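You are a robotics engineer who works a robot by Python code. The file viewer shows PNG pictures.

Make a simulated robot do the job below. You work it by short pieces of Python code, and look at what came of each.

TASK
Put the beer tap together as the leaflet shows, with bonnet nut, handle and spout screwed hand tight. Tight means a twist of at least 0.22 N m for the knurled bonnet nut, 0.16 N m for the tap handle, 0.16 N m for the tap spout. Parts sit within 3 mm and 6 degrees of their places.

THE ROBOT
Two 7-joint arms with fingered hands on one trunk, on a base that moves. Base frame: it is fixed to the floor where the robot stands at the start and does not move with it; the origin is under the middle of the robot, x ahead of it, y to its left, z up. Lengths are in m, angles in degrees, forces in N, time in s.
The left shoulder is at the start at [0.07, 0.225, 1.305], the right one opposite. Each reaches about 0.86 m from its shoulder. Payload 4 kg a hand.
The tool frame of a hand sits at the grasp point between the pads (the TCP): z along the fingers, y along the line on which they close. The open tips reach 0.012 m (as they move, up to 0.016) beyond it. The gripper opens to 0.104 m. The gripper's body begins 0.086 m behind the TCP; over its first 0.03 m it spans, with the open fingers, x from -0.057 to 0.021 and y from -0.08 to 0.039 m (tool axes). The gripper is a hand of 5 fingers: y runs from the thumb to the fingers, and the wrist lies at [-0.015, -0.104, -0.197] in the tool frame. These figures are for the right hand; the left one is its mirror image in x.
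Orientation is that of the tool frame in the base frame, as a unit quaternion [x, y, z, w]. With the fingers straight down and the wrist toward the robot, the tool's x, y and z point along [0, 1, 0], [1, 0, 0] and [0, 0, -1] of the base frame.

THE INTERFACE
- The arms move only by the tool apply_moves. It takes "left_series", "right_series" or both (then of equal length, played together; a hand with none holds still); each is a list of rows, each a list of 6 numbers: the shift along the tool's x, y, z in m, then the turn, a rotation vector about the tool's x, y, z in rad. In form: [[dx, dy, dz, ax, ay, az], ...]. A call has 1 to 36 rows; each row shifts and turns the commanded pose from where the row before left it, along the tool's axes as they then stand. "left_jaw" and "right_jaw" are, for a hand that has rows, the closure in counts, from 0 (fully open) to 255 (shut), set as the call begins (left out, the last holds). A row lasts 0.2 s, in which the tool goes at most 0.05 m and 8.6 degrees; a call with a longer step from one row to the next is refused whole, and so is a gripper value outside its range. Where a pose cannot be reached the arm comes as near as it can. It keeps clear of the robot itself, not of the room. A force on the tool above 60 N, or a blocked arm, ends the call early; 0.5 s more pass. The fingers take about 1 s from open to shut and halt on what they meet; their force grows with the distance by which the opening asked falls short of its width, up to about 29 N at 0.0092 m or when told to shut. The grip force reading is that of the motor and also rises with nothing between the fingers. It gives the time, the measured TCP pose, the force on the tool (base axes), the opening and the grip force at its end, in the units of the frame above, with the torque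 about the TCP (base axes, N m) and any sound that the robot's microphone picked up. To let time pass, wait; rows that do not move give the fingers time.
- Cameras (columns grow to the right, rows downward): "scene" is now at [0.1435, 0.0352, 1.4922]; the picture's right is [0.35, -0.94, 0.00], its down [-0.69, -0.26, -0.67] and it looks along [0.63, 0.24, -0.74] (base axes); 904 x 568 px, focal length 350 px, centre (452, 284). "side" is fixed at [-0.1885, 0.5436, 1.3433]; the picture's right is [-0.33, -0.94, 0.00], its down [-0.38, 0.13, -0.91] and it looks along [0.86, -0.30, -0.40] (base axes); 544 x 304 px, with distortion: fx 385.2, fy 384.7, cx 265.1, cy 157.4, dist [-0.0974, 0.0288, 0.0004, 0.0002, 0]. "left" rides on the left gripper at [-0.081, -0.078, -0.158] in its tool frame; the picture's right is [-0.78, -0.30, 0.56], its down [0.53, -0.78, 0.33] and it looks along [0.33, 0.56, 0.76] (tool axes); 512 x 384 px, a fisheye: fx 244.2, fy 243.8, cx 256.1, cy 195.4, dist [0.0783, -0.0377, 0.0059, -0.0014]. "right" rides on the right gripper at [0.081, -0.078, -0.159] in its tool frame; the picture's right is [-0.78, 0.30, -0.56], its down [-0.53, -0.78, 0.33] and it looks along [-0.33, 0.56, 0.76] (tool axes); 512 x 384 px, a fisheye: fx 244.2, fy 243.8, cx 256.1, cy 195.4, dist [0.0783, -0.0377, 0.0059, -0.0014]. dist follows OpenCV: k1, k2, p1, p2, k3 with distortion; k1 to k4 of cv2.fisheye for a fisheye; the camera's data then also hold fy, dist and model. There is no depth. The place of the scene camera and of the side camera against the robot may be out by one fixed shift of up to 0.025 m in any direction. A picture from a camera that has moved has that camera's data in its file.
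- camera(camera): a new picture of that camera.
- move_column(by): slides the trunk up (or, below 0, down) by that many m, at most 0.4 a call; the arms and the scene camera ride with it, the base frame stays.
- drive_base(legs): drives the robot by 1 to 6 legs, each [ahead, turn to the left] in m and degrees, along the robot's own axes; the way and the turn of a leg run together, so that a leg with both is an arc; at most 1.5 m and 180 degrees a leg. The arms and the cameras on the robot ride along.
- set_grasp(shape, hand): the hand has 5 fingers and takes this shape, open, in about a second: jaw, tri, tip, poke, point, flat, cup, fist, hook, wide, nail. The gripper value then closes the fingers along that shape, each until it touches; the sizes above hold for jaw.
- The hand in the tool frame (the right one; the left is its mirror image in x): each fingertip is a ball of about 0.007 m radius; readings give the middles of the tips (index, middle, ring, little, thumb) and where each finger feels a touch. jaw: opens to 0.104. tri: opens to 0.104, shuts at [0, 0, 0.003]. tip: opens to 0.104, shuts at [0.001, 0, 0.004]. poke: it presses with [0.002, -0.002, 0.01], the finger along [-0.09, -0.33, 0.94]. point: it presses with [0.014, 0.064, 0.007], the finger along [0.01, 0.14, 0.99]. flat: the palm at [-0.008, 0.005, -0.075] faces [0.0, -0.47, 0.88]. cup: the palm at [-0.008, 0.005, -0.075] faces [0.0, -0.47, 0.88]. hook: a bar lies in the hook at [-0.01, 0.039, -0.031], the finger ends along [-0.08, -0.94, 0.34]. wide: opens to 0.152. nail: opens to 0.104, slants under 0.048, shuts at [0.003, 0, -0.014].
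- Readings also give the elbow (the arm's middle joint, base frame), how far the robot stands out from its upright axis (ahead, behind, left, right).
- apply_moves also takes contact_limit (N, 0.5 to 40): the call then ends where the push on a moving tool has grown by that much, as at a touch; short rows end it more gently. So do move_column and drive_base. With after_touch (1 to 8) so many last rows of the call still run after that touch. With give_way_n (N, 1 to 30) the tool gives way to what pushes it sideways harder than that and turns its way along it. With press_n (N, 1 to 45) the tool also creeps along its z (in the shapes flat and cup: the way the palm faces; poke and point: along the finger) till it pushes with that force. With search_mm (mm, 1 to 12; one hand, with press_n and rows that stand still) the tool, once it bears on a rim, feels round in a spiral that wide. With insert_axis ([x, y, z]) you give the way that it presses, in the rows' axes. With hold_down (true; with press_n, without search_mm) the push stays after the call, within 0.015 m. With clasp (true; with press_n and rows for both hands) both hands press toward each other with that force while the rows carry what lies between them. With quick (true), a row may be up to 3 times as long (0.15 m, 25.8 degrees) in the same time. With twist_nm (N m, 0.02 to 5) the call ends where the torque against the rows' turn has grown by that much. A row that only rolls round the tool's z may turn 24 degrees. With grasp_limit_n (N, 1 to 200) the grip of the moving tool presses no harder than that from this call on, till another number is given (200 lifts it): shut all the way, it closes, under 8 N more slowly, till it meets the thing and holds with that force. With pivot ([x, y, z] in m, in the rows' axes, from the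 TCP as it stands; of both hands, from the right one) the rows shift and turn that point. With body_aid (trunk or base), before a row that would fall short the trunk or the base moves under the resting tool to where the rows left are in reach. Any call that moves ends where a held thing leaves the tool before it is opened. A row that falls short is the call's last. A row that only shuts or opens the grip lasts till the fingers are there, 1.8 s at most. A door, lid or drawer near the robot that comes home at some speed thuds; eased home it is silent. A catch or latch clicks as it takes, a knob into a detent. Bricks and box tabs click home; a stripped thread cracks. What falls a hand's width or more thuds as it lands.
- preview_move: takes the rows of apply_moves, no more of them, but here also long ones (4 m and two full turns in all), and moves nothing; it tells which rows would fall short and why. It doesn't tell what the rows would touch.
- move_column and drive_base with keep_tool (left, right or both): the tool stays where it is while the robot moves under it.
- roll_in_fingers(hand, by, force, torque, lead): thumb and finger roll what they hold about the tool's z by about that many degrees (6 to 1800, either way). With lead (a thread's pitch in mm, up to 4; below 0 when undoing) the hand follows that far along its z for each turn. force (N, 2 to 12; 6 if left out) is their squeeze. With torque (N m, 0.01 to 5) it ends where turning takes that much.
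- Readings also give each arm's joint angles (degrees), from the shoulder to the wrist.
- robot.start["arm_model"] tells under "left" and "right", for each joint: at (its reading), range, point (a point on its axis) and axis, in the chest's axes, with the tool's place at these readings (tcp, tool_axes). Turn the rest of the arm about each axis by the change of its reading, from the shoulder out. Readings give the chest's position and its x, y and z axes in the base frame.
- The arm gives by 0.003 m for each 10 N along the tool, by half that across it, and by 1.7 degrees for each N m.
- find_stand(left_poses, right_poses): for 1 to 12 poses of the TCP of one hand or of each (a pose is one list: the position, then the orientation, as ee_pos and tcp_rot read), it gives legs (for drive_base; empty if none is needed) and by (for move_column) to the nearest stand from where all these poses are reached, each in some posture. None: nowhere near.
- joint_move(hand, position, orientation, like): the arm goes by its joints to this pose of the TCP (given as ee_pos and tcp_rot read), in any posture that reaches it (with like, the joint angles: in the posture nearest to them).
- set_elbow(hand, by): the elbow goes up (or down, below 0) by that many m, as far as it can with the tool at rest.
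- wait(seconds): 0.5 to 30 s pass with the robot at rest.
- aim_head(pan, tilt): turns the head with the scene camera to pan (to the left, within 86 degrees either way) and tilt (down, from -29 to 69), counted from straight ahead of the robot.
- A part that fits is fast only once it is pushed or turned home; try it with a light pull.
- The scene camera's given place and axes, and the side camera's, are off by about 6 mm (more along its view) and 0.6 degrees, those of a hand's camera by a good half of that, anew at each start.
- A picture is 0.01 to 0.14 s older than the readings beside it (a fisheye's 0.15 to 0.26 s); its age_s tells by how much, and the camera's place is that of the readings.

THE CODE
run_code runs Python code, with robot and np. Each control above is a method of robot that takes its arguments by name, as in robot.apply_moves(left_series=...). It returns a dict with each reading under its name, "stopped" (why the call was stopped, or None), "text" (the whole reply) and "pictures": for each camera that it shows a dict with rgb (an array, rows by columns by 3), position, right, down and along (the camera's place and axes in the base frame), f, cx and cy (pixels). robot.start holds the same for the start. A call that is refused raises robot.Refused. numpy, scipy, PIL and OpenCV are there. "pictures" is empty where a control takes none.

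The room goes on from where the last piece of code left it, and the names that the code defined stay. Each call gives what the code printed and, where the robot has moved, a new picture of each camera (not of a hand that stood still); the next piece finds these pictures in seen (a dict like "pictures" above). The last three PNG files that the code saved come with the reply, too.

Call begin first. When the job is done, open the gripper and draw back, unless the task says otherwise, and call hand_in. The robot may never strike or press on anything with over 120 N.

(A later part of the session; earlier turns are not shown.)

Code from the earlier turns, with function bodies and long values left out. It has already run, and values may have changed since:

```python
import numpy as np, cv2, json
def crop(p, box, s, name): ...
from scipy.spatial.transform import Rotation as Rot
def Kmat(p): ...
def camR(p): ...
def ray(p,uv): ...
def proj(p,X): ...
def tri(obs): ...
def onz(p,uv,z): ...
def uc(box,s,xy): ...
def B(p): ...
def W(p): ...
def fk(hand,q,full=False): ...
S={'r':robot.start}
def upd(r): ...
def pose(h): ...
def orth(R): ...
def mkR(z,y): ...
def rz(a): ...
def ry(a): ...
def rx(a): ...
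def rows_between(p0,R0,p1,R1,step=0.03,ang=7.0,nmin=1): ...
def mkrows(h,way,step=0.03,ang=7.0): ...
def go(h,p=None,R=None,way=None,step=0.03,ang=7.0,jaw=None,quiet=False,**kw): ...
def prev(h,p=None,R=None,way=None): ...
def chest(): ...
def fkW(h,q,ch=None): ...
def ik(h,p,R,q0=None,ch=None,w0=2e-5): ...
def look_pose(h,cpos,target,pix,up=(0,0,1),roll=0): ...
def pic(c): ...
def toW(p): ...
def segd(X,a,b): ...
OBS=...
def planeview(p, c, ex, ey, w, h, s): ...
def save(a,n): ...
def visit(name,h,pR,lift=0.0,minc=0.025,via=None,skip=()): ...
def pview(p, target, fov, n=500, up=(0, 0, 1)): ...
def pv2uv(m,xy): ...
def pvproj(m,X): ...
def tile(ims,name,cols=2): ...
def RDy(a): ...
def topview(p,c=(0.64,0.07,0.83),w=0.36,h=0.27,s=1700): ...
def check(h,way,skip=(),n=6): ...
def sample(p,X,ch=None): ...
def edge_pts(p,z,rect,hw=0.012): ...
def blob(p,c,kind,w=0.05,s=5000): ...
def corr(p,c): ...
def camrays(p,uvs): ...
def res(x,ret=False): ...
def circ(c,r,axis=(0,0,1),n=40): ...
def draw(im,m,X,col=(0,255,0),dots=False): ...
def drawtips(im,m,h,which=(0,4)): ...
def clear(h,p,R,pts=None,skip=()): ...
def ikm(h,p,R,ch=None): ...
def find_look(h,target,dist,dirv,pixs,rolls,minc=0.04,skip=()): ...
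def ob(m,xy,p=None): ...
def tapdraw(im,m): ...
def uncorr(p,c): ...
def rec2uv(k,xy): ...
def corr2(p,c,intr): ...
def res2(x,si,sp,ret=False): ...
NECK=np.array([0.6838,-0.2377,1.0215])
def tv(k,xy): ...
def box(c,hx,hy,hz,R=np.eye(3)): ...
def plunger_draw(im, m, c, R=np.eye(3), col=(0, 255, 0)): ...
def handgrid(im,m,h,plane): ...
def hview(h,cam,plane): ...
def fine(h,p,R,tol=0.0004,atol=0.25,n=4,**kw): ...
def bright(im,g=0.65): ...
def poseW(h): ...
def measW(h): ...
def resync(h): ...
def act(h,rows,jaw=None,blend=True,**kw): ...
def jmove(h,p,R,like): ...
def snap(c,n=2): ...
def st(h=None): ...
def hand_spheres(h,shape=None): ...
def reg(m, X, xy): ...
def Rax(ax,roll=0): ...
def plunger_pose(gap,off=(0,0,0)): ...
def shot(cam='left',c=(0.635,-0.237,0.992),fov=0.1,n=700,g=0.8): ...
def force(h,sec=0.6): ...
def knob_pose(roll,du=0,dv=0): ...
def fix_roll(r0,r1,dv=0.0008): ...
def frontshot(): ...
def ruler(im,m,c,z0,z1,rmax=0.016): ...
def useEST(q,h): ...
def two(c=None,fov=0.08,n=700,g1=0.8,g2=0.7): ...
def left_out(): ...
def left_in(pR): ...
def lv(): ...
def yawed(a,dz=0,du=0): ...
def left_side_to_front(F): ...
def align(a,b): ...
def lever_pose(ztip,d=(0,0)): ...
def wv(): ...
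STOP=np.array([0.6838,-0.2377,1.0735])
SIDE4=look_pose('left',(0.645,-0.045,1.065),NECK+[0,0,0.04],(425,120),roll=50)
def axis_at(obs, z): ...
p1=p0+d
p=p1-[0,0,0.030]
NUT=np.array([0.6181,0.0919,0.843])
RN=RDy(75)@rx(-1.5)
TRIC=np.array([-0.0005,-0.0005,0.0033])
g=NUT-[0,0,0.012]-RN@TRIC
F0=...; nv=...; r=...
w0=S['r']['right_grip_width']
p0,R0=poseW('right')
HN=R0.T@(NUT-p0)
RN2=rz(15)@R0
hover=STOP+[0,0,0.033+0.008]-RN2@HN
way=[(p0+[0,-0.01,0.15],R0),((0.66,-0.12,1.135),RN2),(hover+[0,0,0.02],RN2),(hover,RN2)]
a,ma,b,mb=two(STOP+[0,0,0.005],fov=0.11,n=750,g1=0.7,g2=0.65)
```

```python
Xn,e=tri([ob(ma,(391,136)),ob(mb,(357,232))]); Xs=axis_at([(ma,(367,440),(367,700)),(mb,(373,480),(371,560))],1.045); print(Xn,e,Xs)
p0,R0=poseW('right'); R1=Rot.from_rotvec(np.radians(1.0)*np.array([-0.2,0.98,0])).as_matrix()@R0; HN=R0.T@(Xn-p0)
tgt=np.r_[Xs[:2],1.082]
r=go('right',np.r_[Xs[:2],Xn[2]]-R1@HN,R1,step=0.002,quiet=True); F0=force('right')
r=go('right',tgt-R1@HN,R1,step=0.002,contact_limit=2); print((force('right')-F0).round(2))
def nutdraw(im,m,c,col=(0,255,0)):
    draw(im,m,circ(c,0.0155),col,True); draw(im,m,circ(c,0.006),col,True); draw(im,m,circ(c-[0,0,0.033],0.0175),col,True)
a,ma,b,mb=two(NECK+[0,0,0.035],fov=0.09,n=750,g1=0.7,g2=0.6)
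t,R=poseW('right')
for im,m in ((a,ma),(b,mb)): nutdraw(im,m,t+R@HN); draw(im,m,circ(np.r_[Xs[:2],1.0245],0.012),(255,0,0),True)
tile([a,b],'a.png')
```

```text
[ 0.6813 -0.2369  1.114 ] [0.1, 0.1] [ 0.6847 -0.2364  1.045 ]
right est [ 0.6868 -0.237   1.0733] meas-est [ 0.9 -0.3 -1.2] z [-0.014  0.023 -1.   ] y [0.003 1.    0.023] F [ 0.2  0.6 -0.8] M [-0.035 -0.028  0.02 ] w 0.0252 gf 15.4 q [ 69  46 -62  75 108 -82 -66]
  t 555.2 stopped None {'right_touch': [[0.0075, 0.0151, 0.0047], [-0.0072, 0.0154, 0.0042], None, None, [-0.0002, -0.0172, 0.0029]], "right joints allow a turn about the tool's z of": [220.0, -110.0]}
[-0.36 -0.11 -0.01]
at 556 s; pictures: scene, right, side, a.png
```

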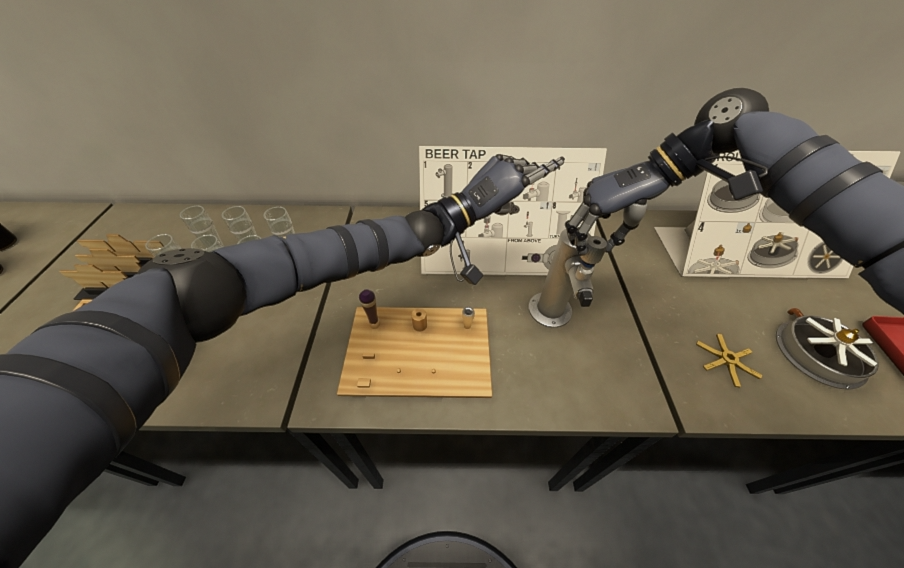

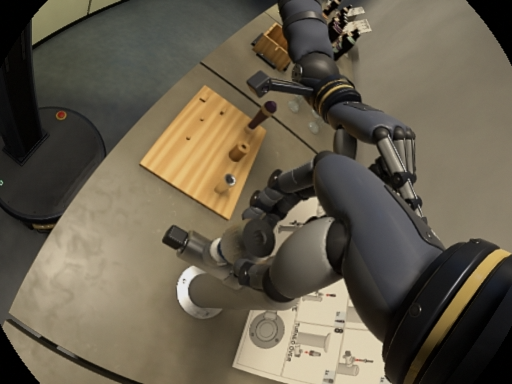

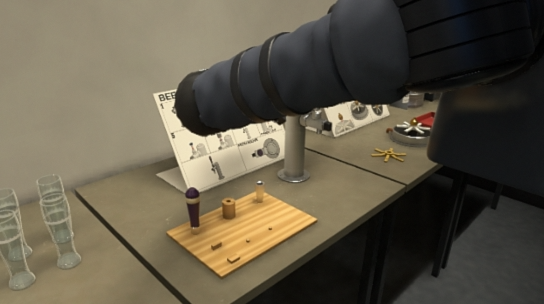

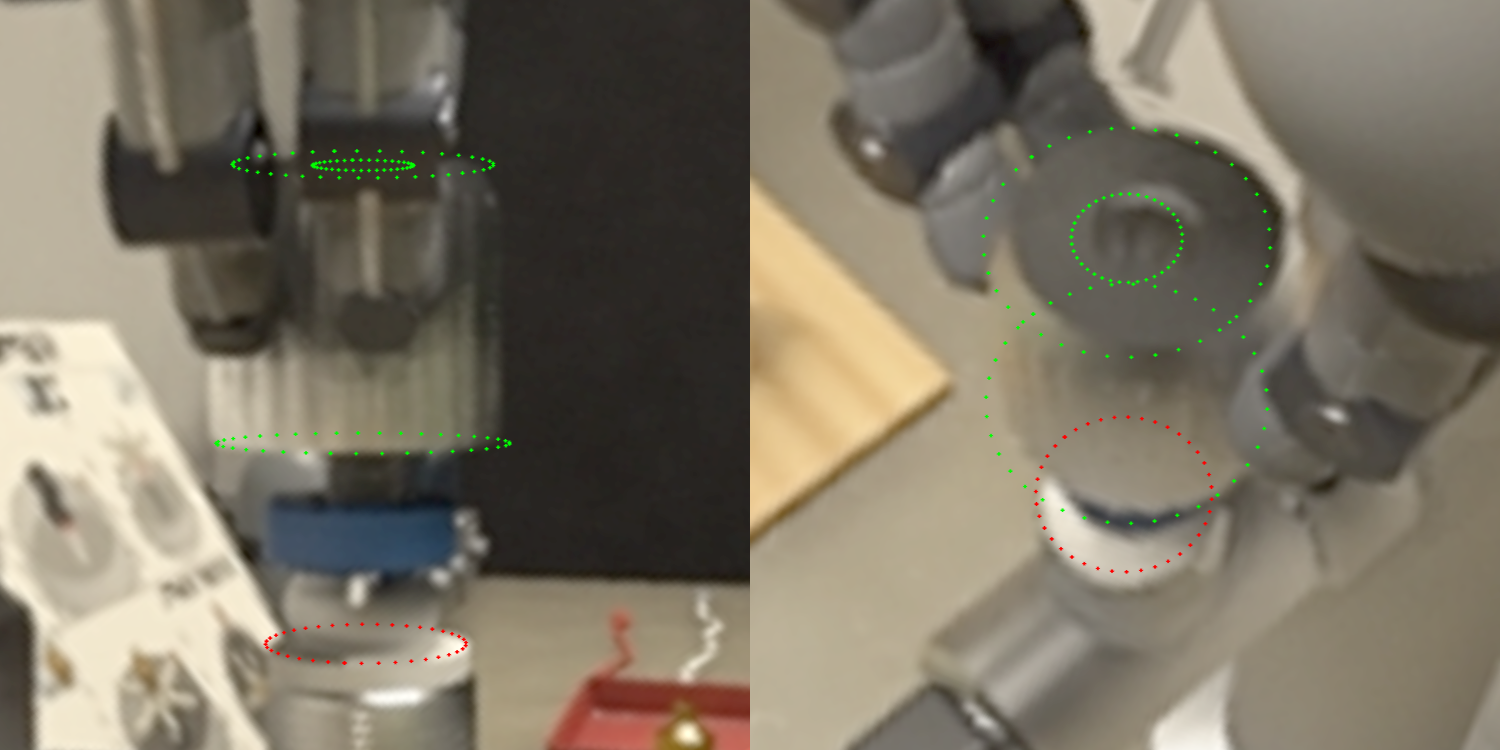

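```python
p0,R0=poseW('right'); p1=p0+[-0.0018,0.0009,0]
go('right',p1,R0,step=0.001,quiet=True)
for dz in (0.006,0.012,0.018,0.024,0.029,0.034):
    p=p1-[0,0,dz]; r=go('right',p,R0,step=0.001,contact_limit=3,quiet=True); F=force('right')-F0
    print(dz,r['stopped'] and 'STOP',F.round(2),((measW('right')[0]-p)*1000).round(1),S['r']['right_grip_width'])
    if r['stopped'] or F[2]>2.5: break
a,ma,b,mb=two(NECK+[0,0,0.02],fov=0.09,n=750,g1=0.7,g2=0.6); ruler(a,ma,NECK,1.0,1.075,0.026)
tile([a,b],'a.png'); st('right')
```

```text
0.006 None [-0.72 -0.12 -0.26] [-0.7  0.7 -0.4] 0.0252
0.012 None [-0.35 -0.39 -0.03] [-0.6  0.5 -0.9] 0.0253
0.018 None [-0.41 -0.6   0.04] [-2.3  0.8 -1. ] 0.0253
0.024 None [-0.69 -0.66 -0.15] [-0.   0.8 -0.2] 0.0253
0.029 None [ 1.26 -2.22  0.11] [-1.5  0.3 -1.8] 0.0261
0.034 STOP [ 1.9  -3.19 -0.03] [-0.3 -0.   3.4] 0.0262
right est [ 0.6846 -0.2363  1.0427] meas-est [0.  0.1 0. ] z [-0.005  0.024 -1.   ] y [0.003 1.    0.024] F [ 1.9 -3.1 -0.4] M [-0.103 -0.007 -0.02 ] w 0.0262 gf 14.7 q [ 66  46 -62  75 107 -80 -68]
  t 568.8 stopped None {'left_mean force': [0.55, 0.09, 0.15], 'right_mean force': [3.24, -1.63, -0.86], 'right_touch': [[0.0081, 0.0155, 0.0033], [-0.0074, 0.0137, 0.0042], None, None, [0.001, -0.0178, 0.0038]]}
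at 569 s; pictures: scene, right, side, a.png
```

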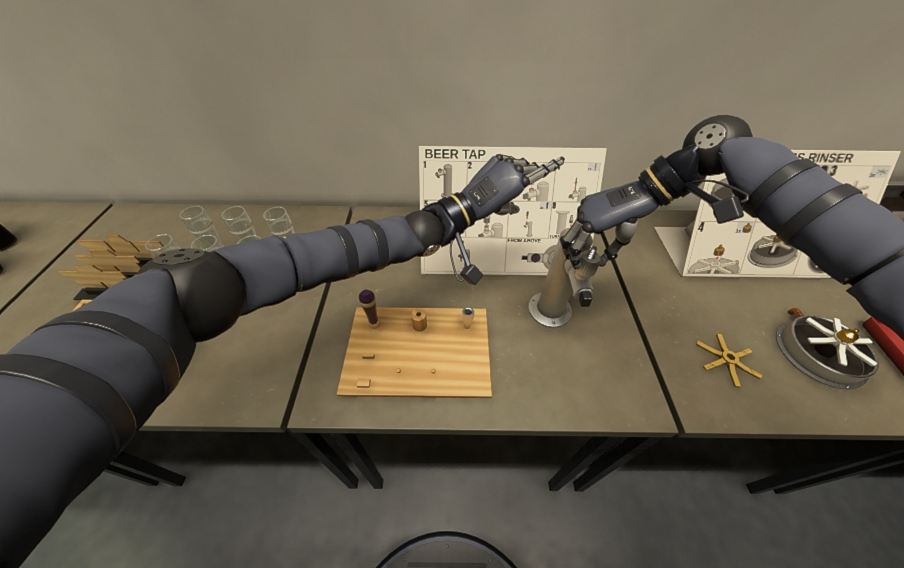

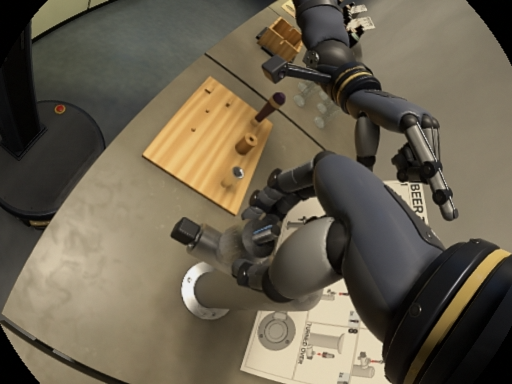

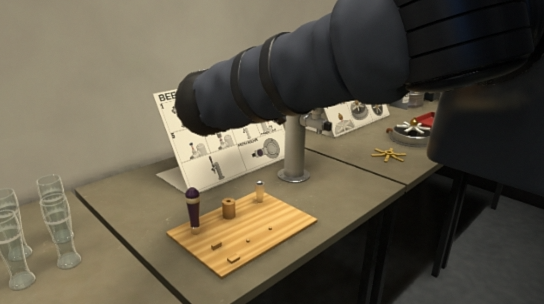

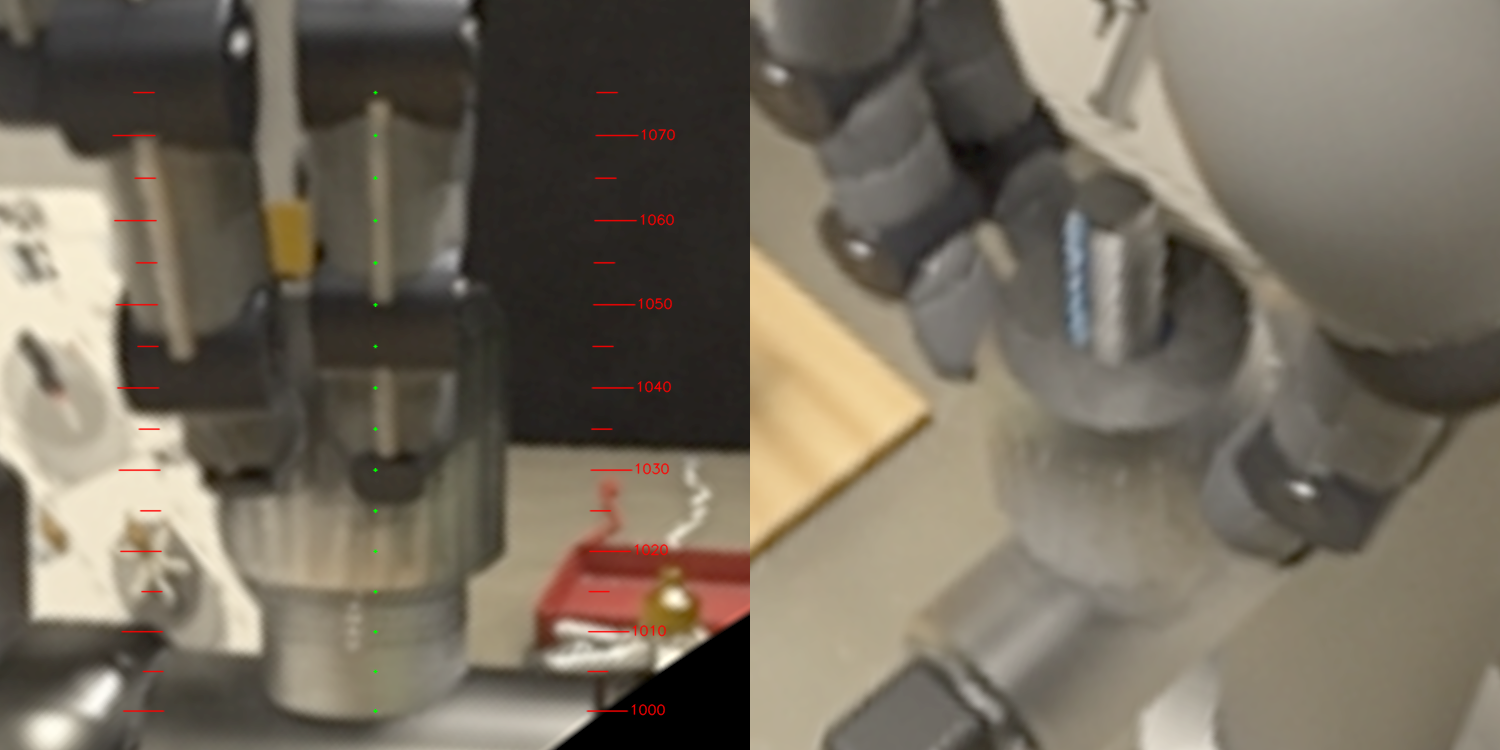

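```python
def wrench(h,n=3,sec=0.5):
    Fs=[];Ms=[]
    for i in range(n):
        r=upd(robot.wait(seconds=sec)); Fs.append(W(r[h+'_mean force'])); Ms.append(W(r[h+'_moment']))
    return np.mean(Fs,0),np.mean(Ms,0)
p0,R0=poseW('right'); go('right',p0+[0.0008,-0.0008,-0.001],R0,step=0.0005,quiet=True)
F,M=wrench('right'); print((F-F0).round(2),M.round(3))
p0,R0=poseW('right'); print(HN,p0+R0@HN)
def turn_rows(h,axis_xy,deg,dz=0,stepdeg=5):
    p,R=poseW(h); c=np.r_[axis_xy,p[2]]; n=max(1,int(np.ceil(abs(deg)/stepdeg))); rows=[]; pa,Ra=p,R
    for i in range(1,n+1):
        Q=rz(deg*i/n); pb=c+Q@(p-c)+[0,0,dz*i/n]; Rb=Q@R
        rows.append(list(Ra.T@(pb-pa))+list(Rot.from_matrix(Ra.T@Rb).as_rotvec())); pa,Ra=pb,Rb
    return rows
def heading(h='right'):
    R=poseW(h)[1]; return np.degrees(np.arctan2(R[1,1],R[0,1]))
def notes(r):
    base=tuple(robot.start.keys())+('left_mean','right_mean','left_touch','right_touch','right joints','left joints')
    return [l for l in r['text'].split('\n') if not l.startswith(base)]
AXN=(NECK[:2]+(p0+R0@HN)[:2])/2
for k in range(3):
    r=act('right',turn_rows('right',AXN,-30,dz=-0.0003,stepdeg=4),twist_nm=0.12,blend=False)
    F,M=wrench('right',2); print(round(heading(),1),r['stopped'],(F-F0).round(2),M.round(3),((measW('right')[0]-poseW('right')[0])*1000).round(1),notes(r))
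    if r['stopped']: break
a,ma,b,mb=two(NECK+[0,0,0.02],fov=0.09,n=750,g1=0.7,g2=0.6); ruler(a,ma,NECK,1.0,1.075,0.026)
tile([a,b],'a.png'); st('right')
```

```text
[-0.36 -3.18  1.48] [-0.088 -0.014  0.003]
[ 0.0018  0.0007 -0.0081] [ 0.6835 -0.2362  1.0503]
59.8 None [ 1.74 -3.4   1.42] [-0.011 -0.011  0.045] [ 1.4 -0.  -0.5] []
29.8 None [ 0.59 -4.83  1.15] [-0.018 -0.014  0.04 ] [ 0.2 -1.7 -1.2] []
-0.2 None [-0.6  -4.28  1.14] [-0.022 -0.001  0.04 ] [-0.6 -0.5  1.5] []
right est [ 0.6839 -0.2385  1.0413] meas-est [-0.6 -0.5  1.5] z [ 0.023  0.009 -1.   ] y [ 1.    -0.003  0.023] F [-0.4 -4.8 -0.1] M [-0.004 -0.009  0.06 ] w 0.0262 gf 15.1 q [ 62  55 -67 111  44 -71  56]
  t 580.1 stopped None {'left_mean force': [0.04, 0.02, -0.04], 'right_mean force': [1.5, -3.96, 0.26], 'right_touch': [[0.0083, 0.0157, 0.0033], [-0.007, 0.0141, 0.0045], None, None, [0.003, -0.018, 0.0023]]}
at 580 s; pictures: scene, right, side, a.png
```

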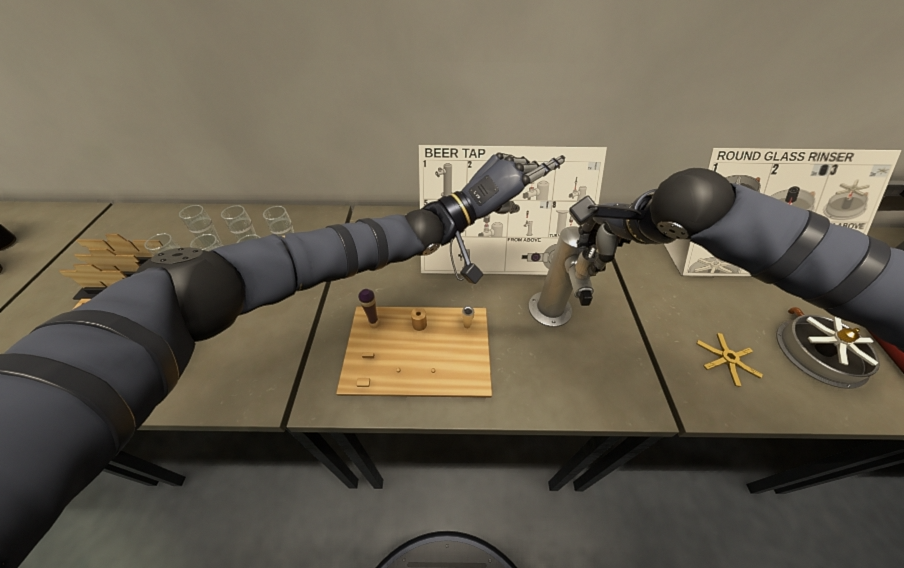

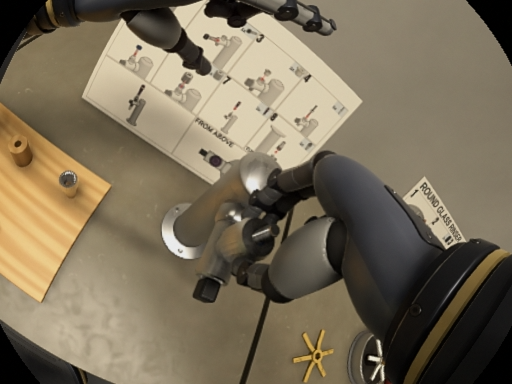

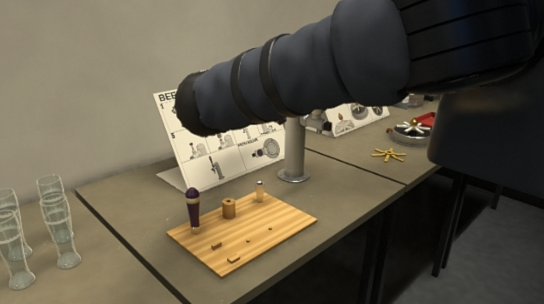

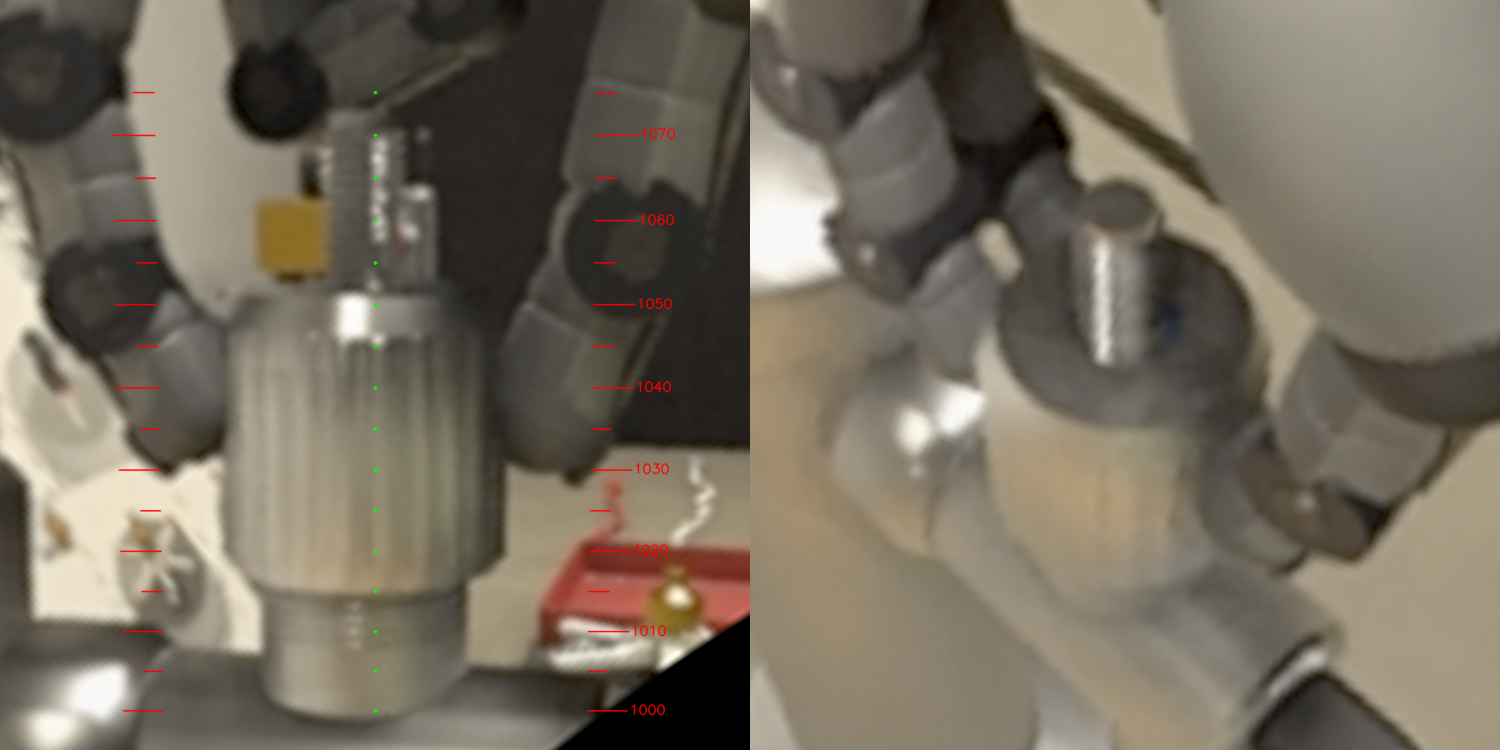

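```python
AXN=np.array([0.6837,-0.2381])
HC=np.array([0.0015,0.0005,0.0])
def grip_pose(axis_xy,z,hd,HCv,roll=-1.5):
    R=RDy(hd)@rx(roll); return np.r_[axis_xy,z]-R@HCv,R
def arc_to(h,axis_xy,z,hd,HCv,roll=-1.5):
    h0=heading(h); n=max(1,int(abs(hd-h0)//15)+1); z0=(poseW(h)[0]+poseW(h)[1]@HCv)[2]
    return [grip_pose(axis_xy,z0+(z-z0)*i/n,h0+(hd-h0)*i/n,HCv,roll) for i in range(1,n+1)]
def edge_z(c,z0,z1,cam='left'):
    s=snap(cam,2); im,m=pview(s,c,0.06,300); return im
for hd in (105,-35): print(hd,clear('right',*grip_pose(AXN,1.041,hd,HC),skip=('neck','stem')))
TURNED=90; ims=[]
def nut_stroke(z,h0=100,h1=-30,tw=0.13,gl=18):
    global TURNED
    act('right',[[0]*6],jaw=135)
    go('right',way=arc_to('right',AXN,z,h0,HC),ang=7,quiet=True); F0=force('right')
    act('right',[[0]*6],jaw=255,grasp_limit_n=gl); Fc=force('right')-F0
    a0=heading(); rows=turn_rows('right',AXN,h1-h0,dz=-0.0007,stepdeg=4)
    r=act('right',rows,twist_nm=tw,blend=False); F,M=wrench('right',2); TURNED+=a0-heading()
    print('total',round(TURNED),'heading',round(heading(),1),r['stopped'],'Fclose',Fc.round(1),'F',(F-F0).round(1),'M',M.round(3),'gf',S['r']['right_grip_force'],notes(r))
    im,m=shot('left',NECK+[0,0,0.015],0.075,500,0.7); ruler(im,m,NECK,1.0,1.06,0.021); ims.append(im)
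    return r
for k in range(3):
    r=nut_stroke(1.0405-0.0007*k)
    if r['stopped']: break
tile(ims,'a.png',3)
```

```text
105 {'faucet': 0.026, 'knob': 0.034, 'stub': 0.035, 'column': 0.036}
-35 {'column': 0.02, 'faucet': 0.024, 'knob': 0.029, 'stub': 0.034}
total 220 heading -30.0 None Fclose [-0.2  1.2  0.3] F [ 2.1 -1.  -0.2] M [ 0.001 -0.022  0.005] gf 17.9 []
total 350 heading -30.1 None Fclose [-0.1 -1.5  0.3] F [0.4 4.7 0. ] M [0.02  0.018 0.045] gf 17.8 []
total 480 heading -30.0 None Fclose [-0.7  1.9 -0.2] F [ 1.5  3.3 -0. ] M [0.004 0.02  0.03 ] gf 18.5 []
at 635 s; pictures: scene, right, side, a.png
```

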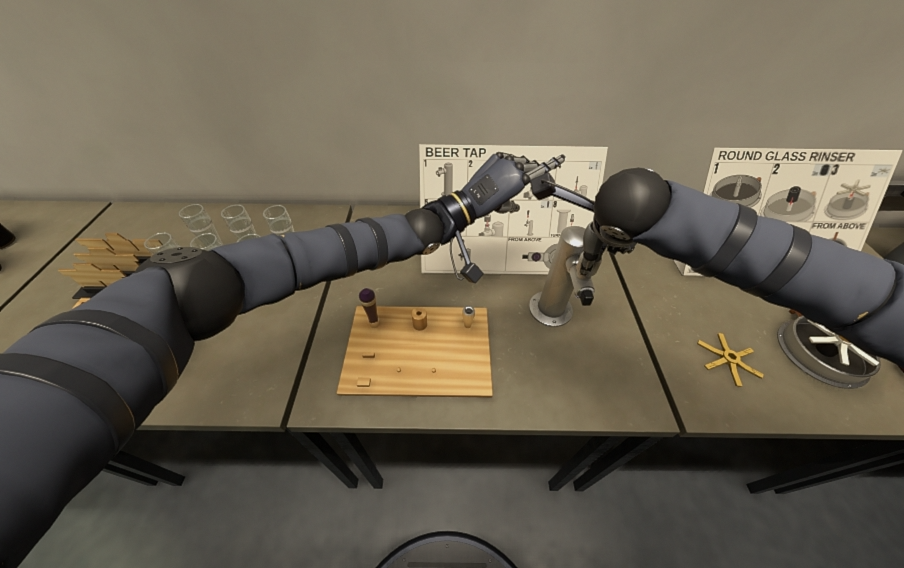

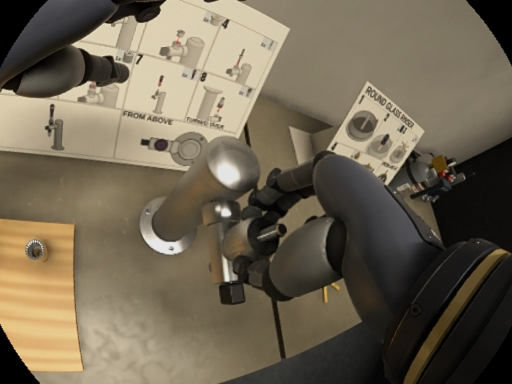

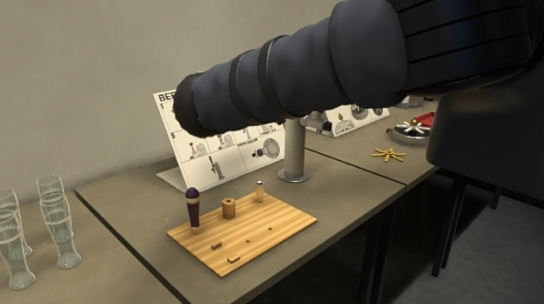

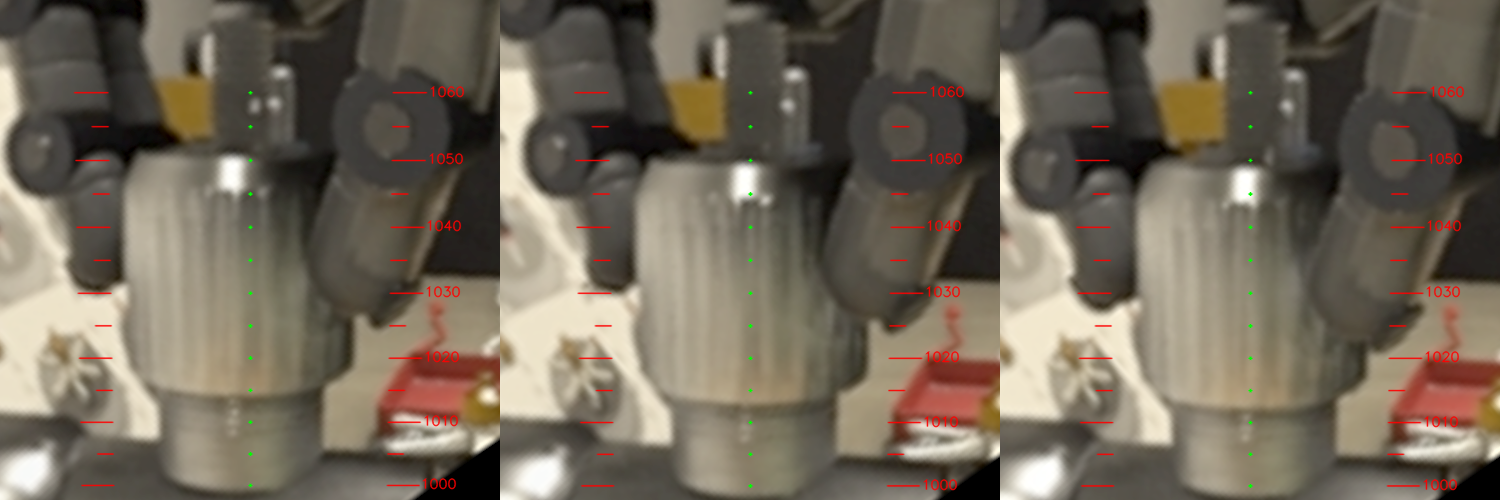

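```python
ims=[]
for k in range(3):
    r=nut_stroke(1.039-0.0005*k)
    if r['stopped']: break
tile(ims,'a.png',3)
```

```text
total 610 heading -30.2 None Fclose [0.1 0.5 0.3] F [3.1 3.6 0.3] M [0.002 0.005 0.035] gf 18.6 []
total 740 heading -30.0 None Fclose [-0.7  2.1  0.6] F [ 4.4  2.2 -0.4] M [ 0.    -0.011  0.04 ] gf 18.2 []
total 870 heading -30.3 None Fclose [-0.4  0.4 -0.1] F [ 3.8  3.3 -0.1] M [-0.013 -0.005  0.01 ] gf 18.0 []
at 691 s; pictures: scene, side, a.png
```

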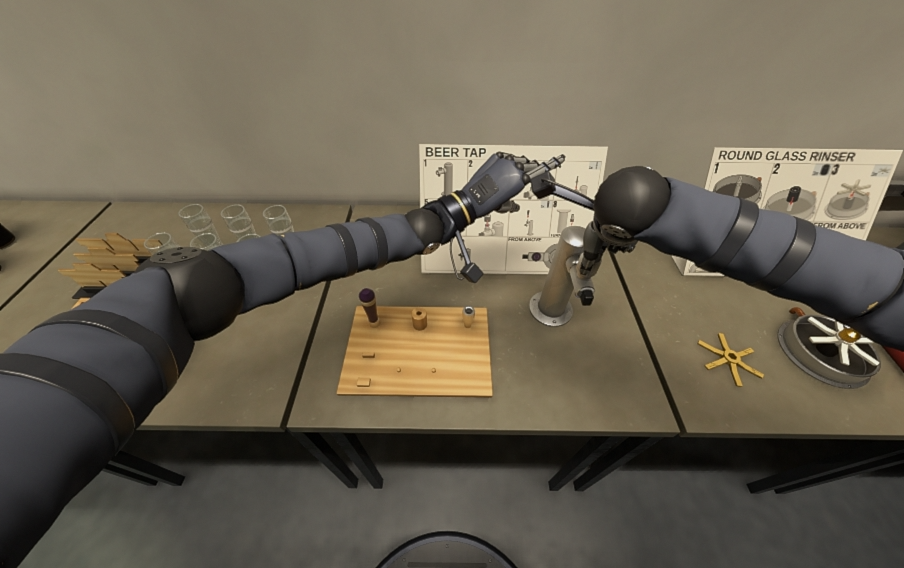

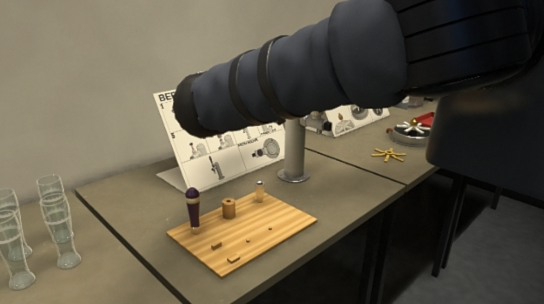

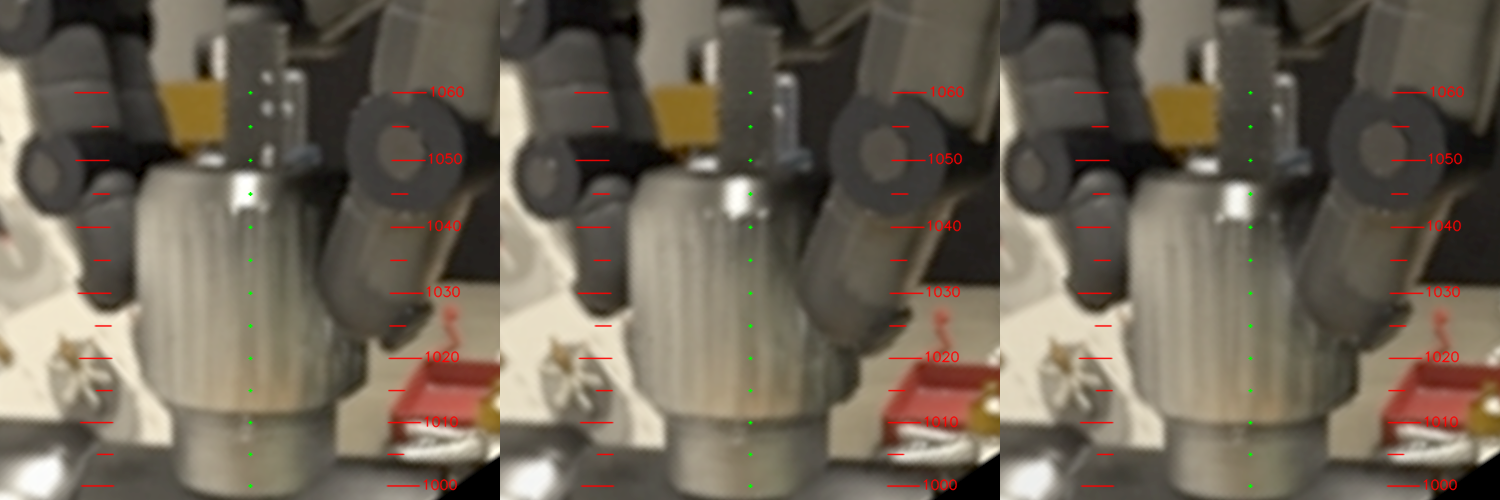

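```python
AXN=np.array([0.6845,-0.2378]); ims=[]
for k in range(3):
    r=nut_stroke(1.0378-0.0005*k)
    if r['stopped']: break
tile(ims,'a.png',3)
```

```text
total 1000 heading -30.0 None Fclose [-0.9  1.4 -0. ] F [-0.8 -0.9  0.3] M [ 0.016 -0.002 -0.01 ] gf 18.2 []
total 1130 heading -30.1 None Fclose [ 0.1 -0.4 -0.1] F [-2.1  2.   0.5] M [-0.026  0.051  0.035] gf 17.5 []
total 1260 heading -30.0 None Fclose [-0.8  1.2  0.4] F [-1.2  2.4  0. ] M [0.008 0.018 0.005] gf 17.8 []
at 747 s; pictures: scene, side, a.png
```

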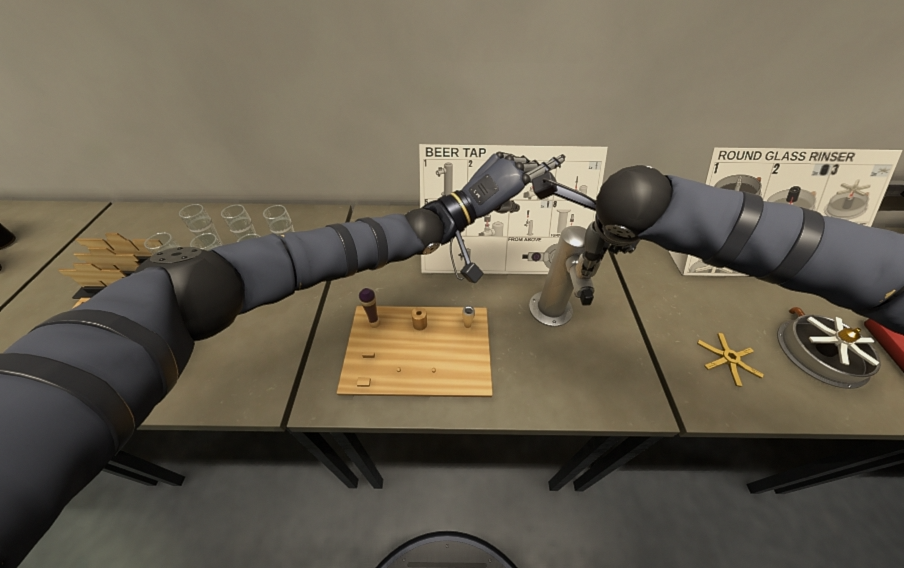

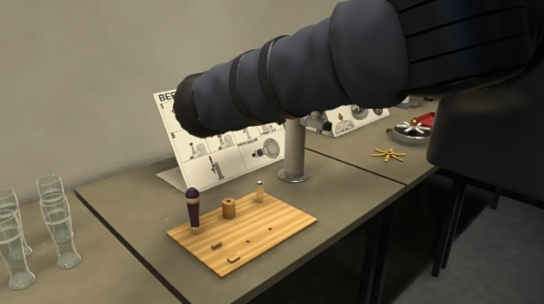

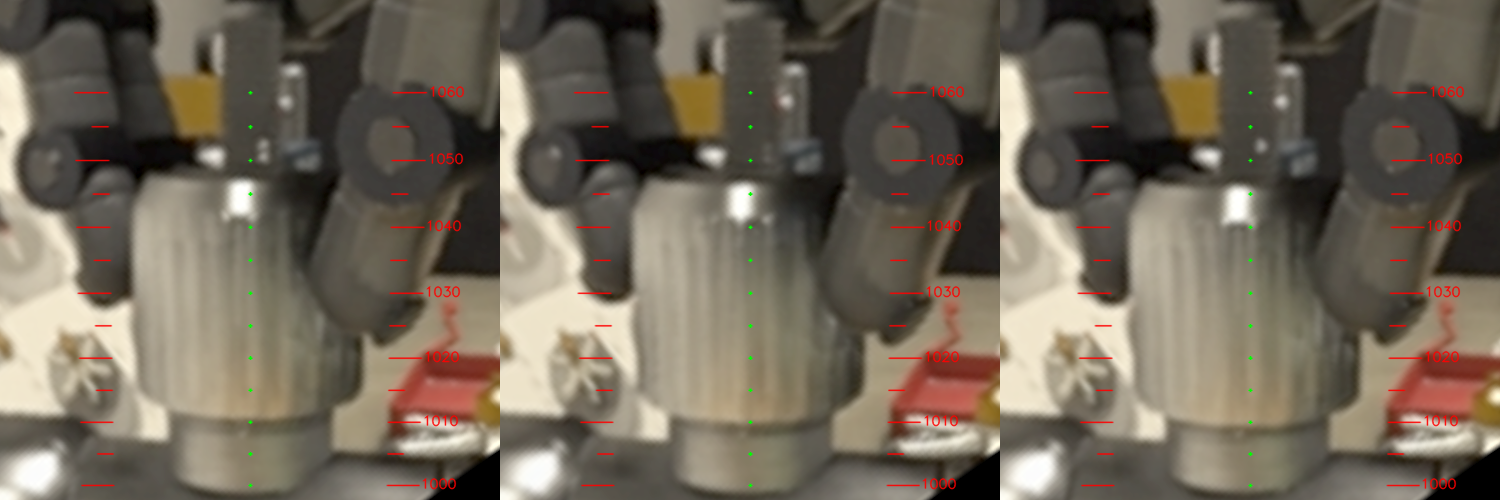

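```python
AXN=np.array([0.6843,-0.2375]); ims=[]
for k in range(3):
    r=nut_stroke(1.0363-0.0005*k)
    if r['stopped']: break
tile(ims,'a.png',3)
```

```text
total 1390 heading -30.2 None Fclose [ 1.1 -0.4 -0.2] F [ 1.9 -1.7  0.2] M [-0.002 -0.005  0.12 ] gf 17.9 []
total 1410 heading 80.1 stopped in row 6 (right hand): the torque grew by the amount asked; the commanded pose is now the measured one Fclose [-0.2 -0.3 -0.3] F [ 2.  -1.6  0.1] M [-0.051 -0.026  0.175] gf 17.6 []
at 781 s; pictures: scene, right, side, a.png
```

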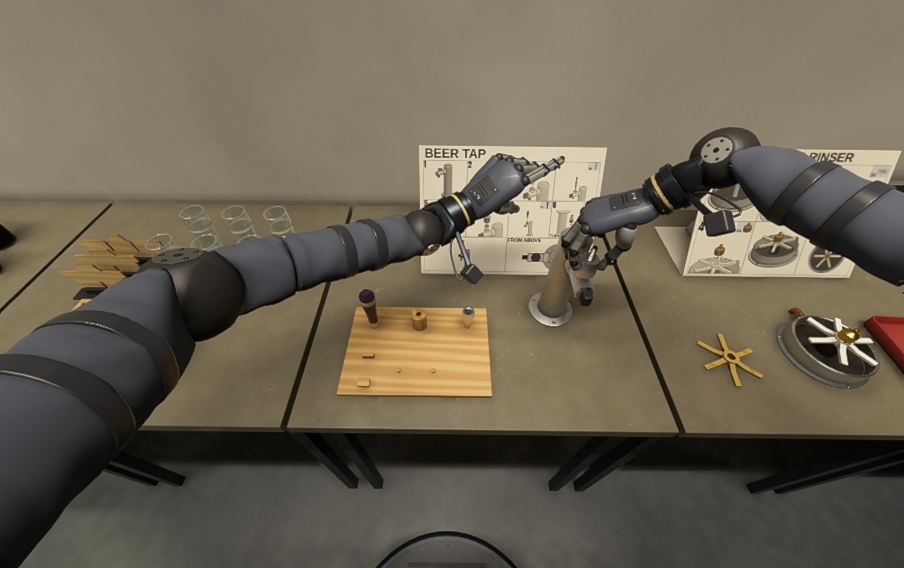

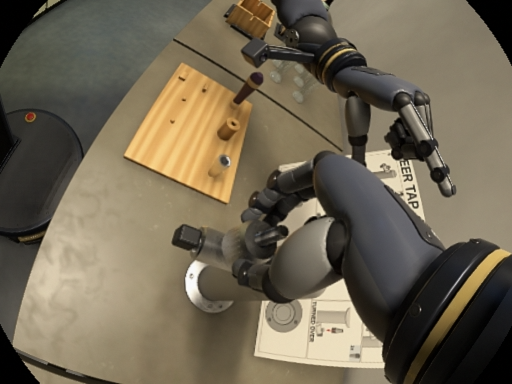

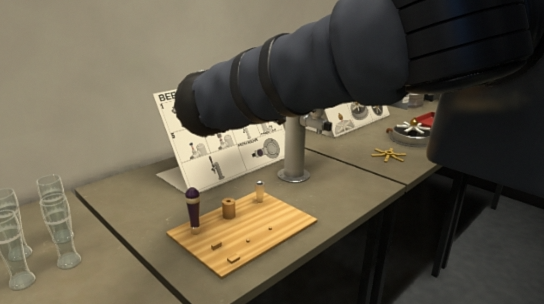

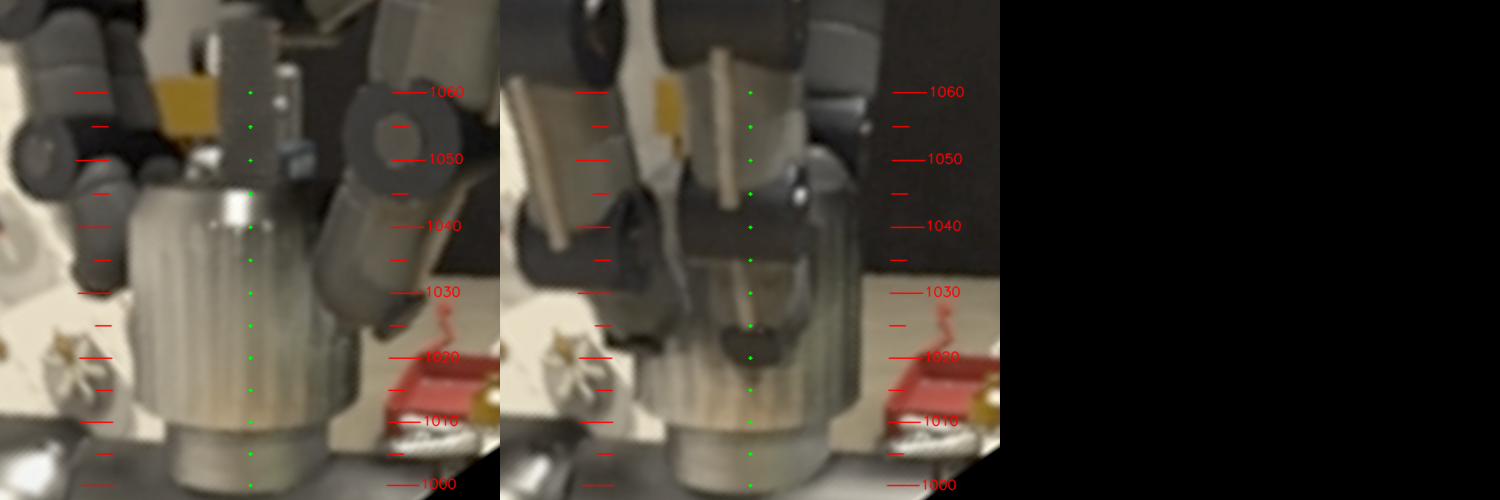

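```python
act('right',[[0]*6],jaw=255,grasp_limit_n=28,blend=False)
F,M=wrench('right',4); print(heading(),F.round(1),M.round(3),S['r']['right_grip_force'])
for k in range(16):
    r=act('right',turn_rows('right',AXN,-3,stepdeg=1.5),blend=False)
    F,M=wrench('right',4); print(round(heading(),1),F.round(1),M.round(3),S['r']['right_grip_force'],S['r']['right_grip_width'],notes(r))
    if M[2]>0.28 or r['stopped']: break
F,M=wrench('right',10); print('final',M.round(3)); st('right')
```

```text
80.06130849030288 [ 2.3 -2.   0.1] [-0.04  -0.015  0.163] 28.1
77.1 [ 3.1 -2.5 -0.2] [-0.025  0.006  0.162] 28.3 0.0205 []
74.1 [ 2.1 -2.4  0. ] [-0.035  0.019  0.195] 28.1 0.0205 []
71.1 [ 3.3 -2.6 -0.5] [-0.018 -0.008  0.185] 27.7 0.0205 []
68.1 [ 1.9 -0.2  0. ] [-0.026  0.004  0.225] 28.3 0.0212 []
65.1 [ 1.  -1.7  0.1] [-0.024  0.014  0.222] 28.4 0.0204 []
62.1 [-1.6 -0.1 -0.3] [-0.003 -0.007  0.208] 28.2 0.0204 []
59.1 [2.1 0.1 0.2] [-0.003 -0.012  0.215] 27.7 0.0205 []
56.1 [ 3.5 -0.4  0. ] [ 0.005 -0.024  0.265] 28.7 0.0205 []
53.1 [ 3.8 -1.5 -0.1] [0.    0.    0.288] 27.9 0.0205 []
final [ 0.    -0.007  0.247]
right est [ 0.6839 -0.2363  1.0364] meas-est [ 1.  -1.2 -0.2] z [ 0.015  0.019 -1.   ] y [0.601 0.799 0.024] F [ 3.6 -1.5 -0.3] M [ 0.005 -0.013  0.21 ] w 0.0205 gf 28.4 q [ 74  59 -81  96  95 -49 -22]
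  t 815.4 stopped None {'left_mean force': [0.07, -0.25, -0.09], 'right_mean force': [3.9, 0.54, 0.34], 'right_touch': [[0.0058, 0.0154, 0.0041], [-0.0066, 0.0152, 0.0035], None, None, [0.0013, -0.0178, 0.0024]]}
at 815 s; pictures: scene, right, side
```

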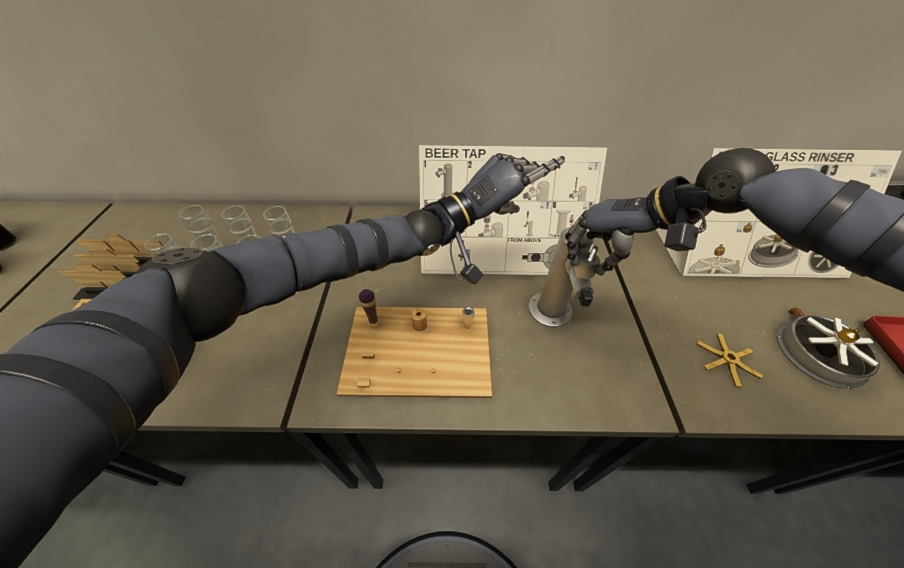

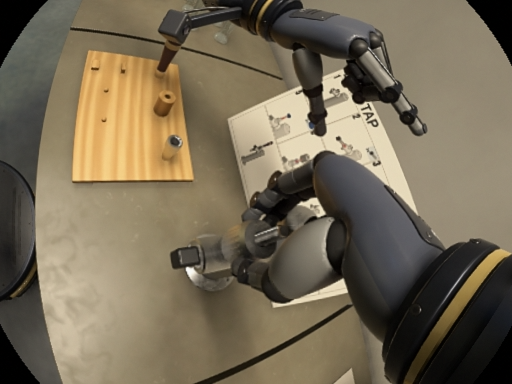

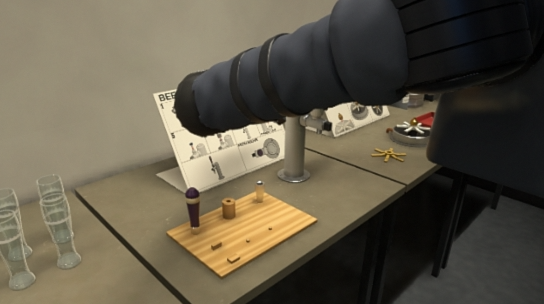

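```python
for k in range(6):
    r=act('right',turn_rows('right',AXN,-4,stepdeg=2),blend=False)
    F,M=wrench('right',8); print(round(heading(),1),F.round(1),M.round(3),notes(r))
    if M[2]>0.295 or r['stopped']: break
F,M=wrench('right',8); print('final',M.round(3)); NUT_T=M[2]
act('right',turn_rows('right',AXN,3,stepdeg=1.5),blend=False)
act('right',[[0]*6],jaw=135); F,M=wrench('right',8); print('free',F.round(2),M.round(3))
p0,R0=poseW('right'); go('right',p0+[0,0,0.075],R0,step=0.008); force('right')
a,ma,b,mb=two(NECK+[0,0,0.012],fov=0.11,n=750,g1=0.7,g2=0.7); ruler(a,ma,NECK,0.99,1.08,0.026); tile([a,b],'a.png')
```

```text
49.1 [ 3.6 -1.1 -0.1] [-0.003  0.003  0.255] []
45.1 [ 3.7 -1.8  0.2] [ 0.014 -0.006  0.3  ] []
final [-0.022  0.013  0.275]
free [ 0.02  0.04 -0.03] [-0.012 -0.011  0.012]
right est [ 0.6831 -0.2355  1.1117] meas-est [-0.8  0.6  0.2] z [ 0.019  0.016 -1.   ] y [0.67  0.742 0.025] F [ 0.8 -0.5  0.1] M [-0.001  0.045 -0.02 ] w 0.0494 gf 0.0 q [ 83  60 -80 100  94 -56 -11]
  t 839.2 stopped None {"right joints allow a turn about the tool's z of": [180.0, -150.0]}
at 840 s; pictures: scene, right, side, a.png
```

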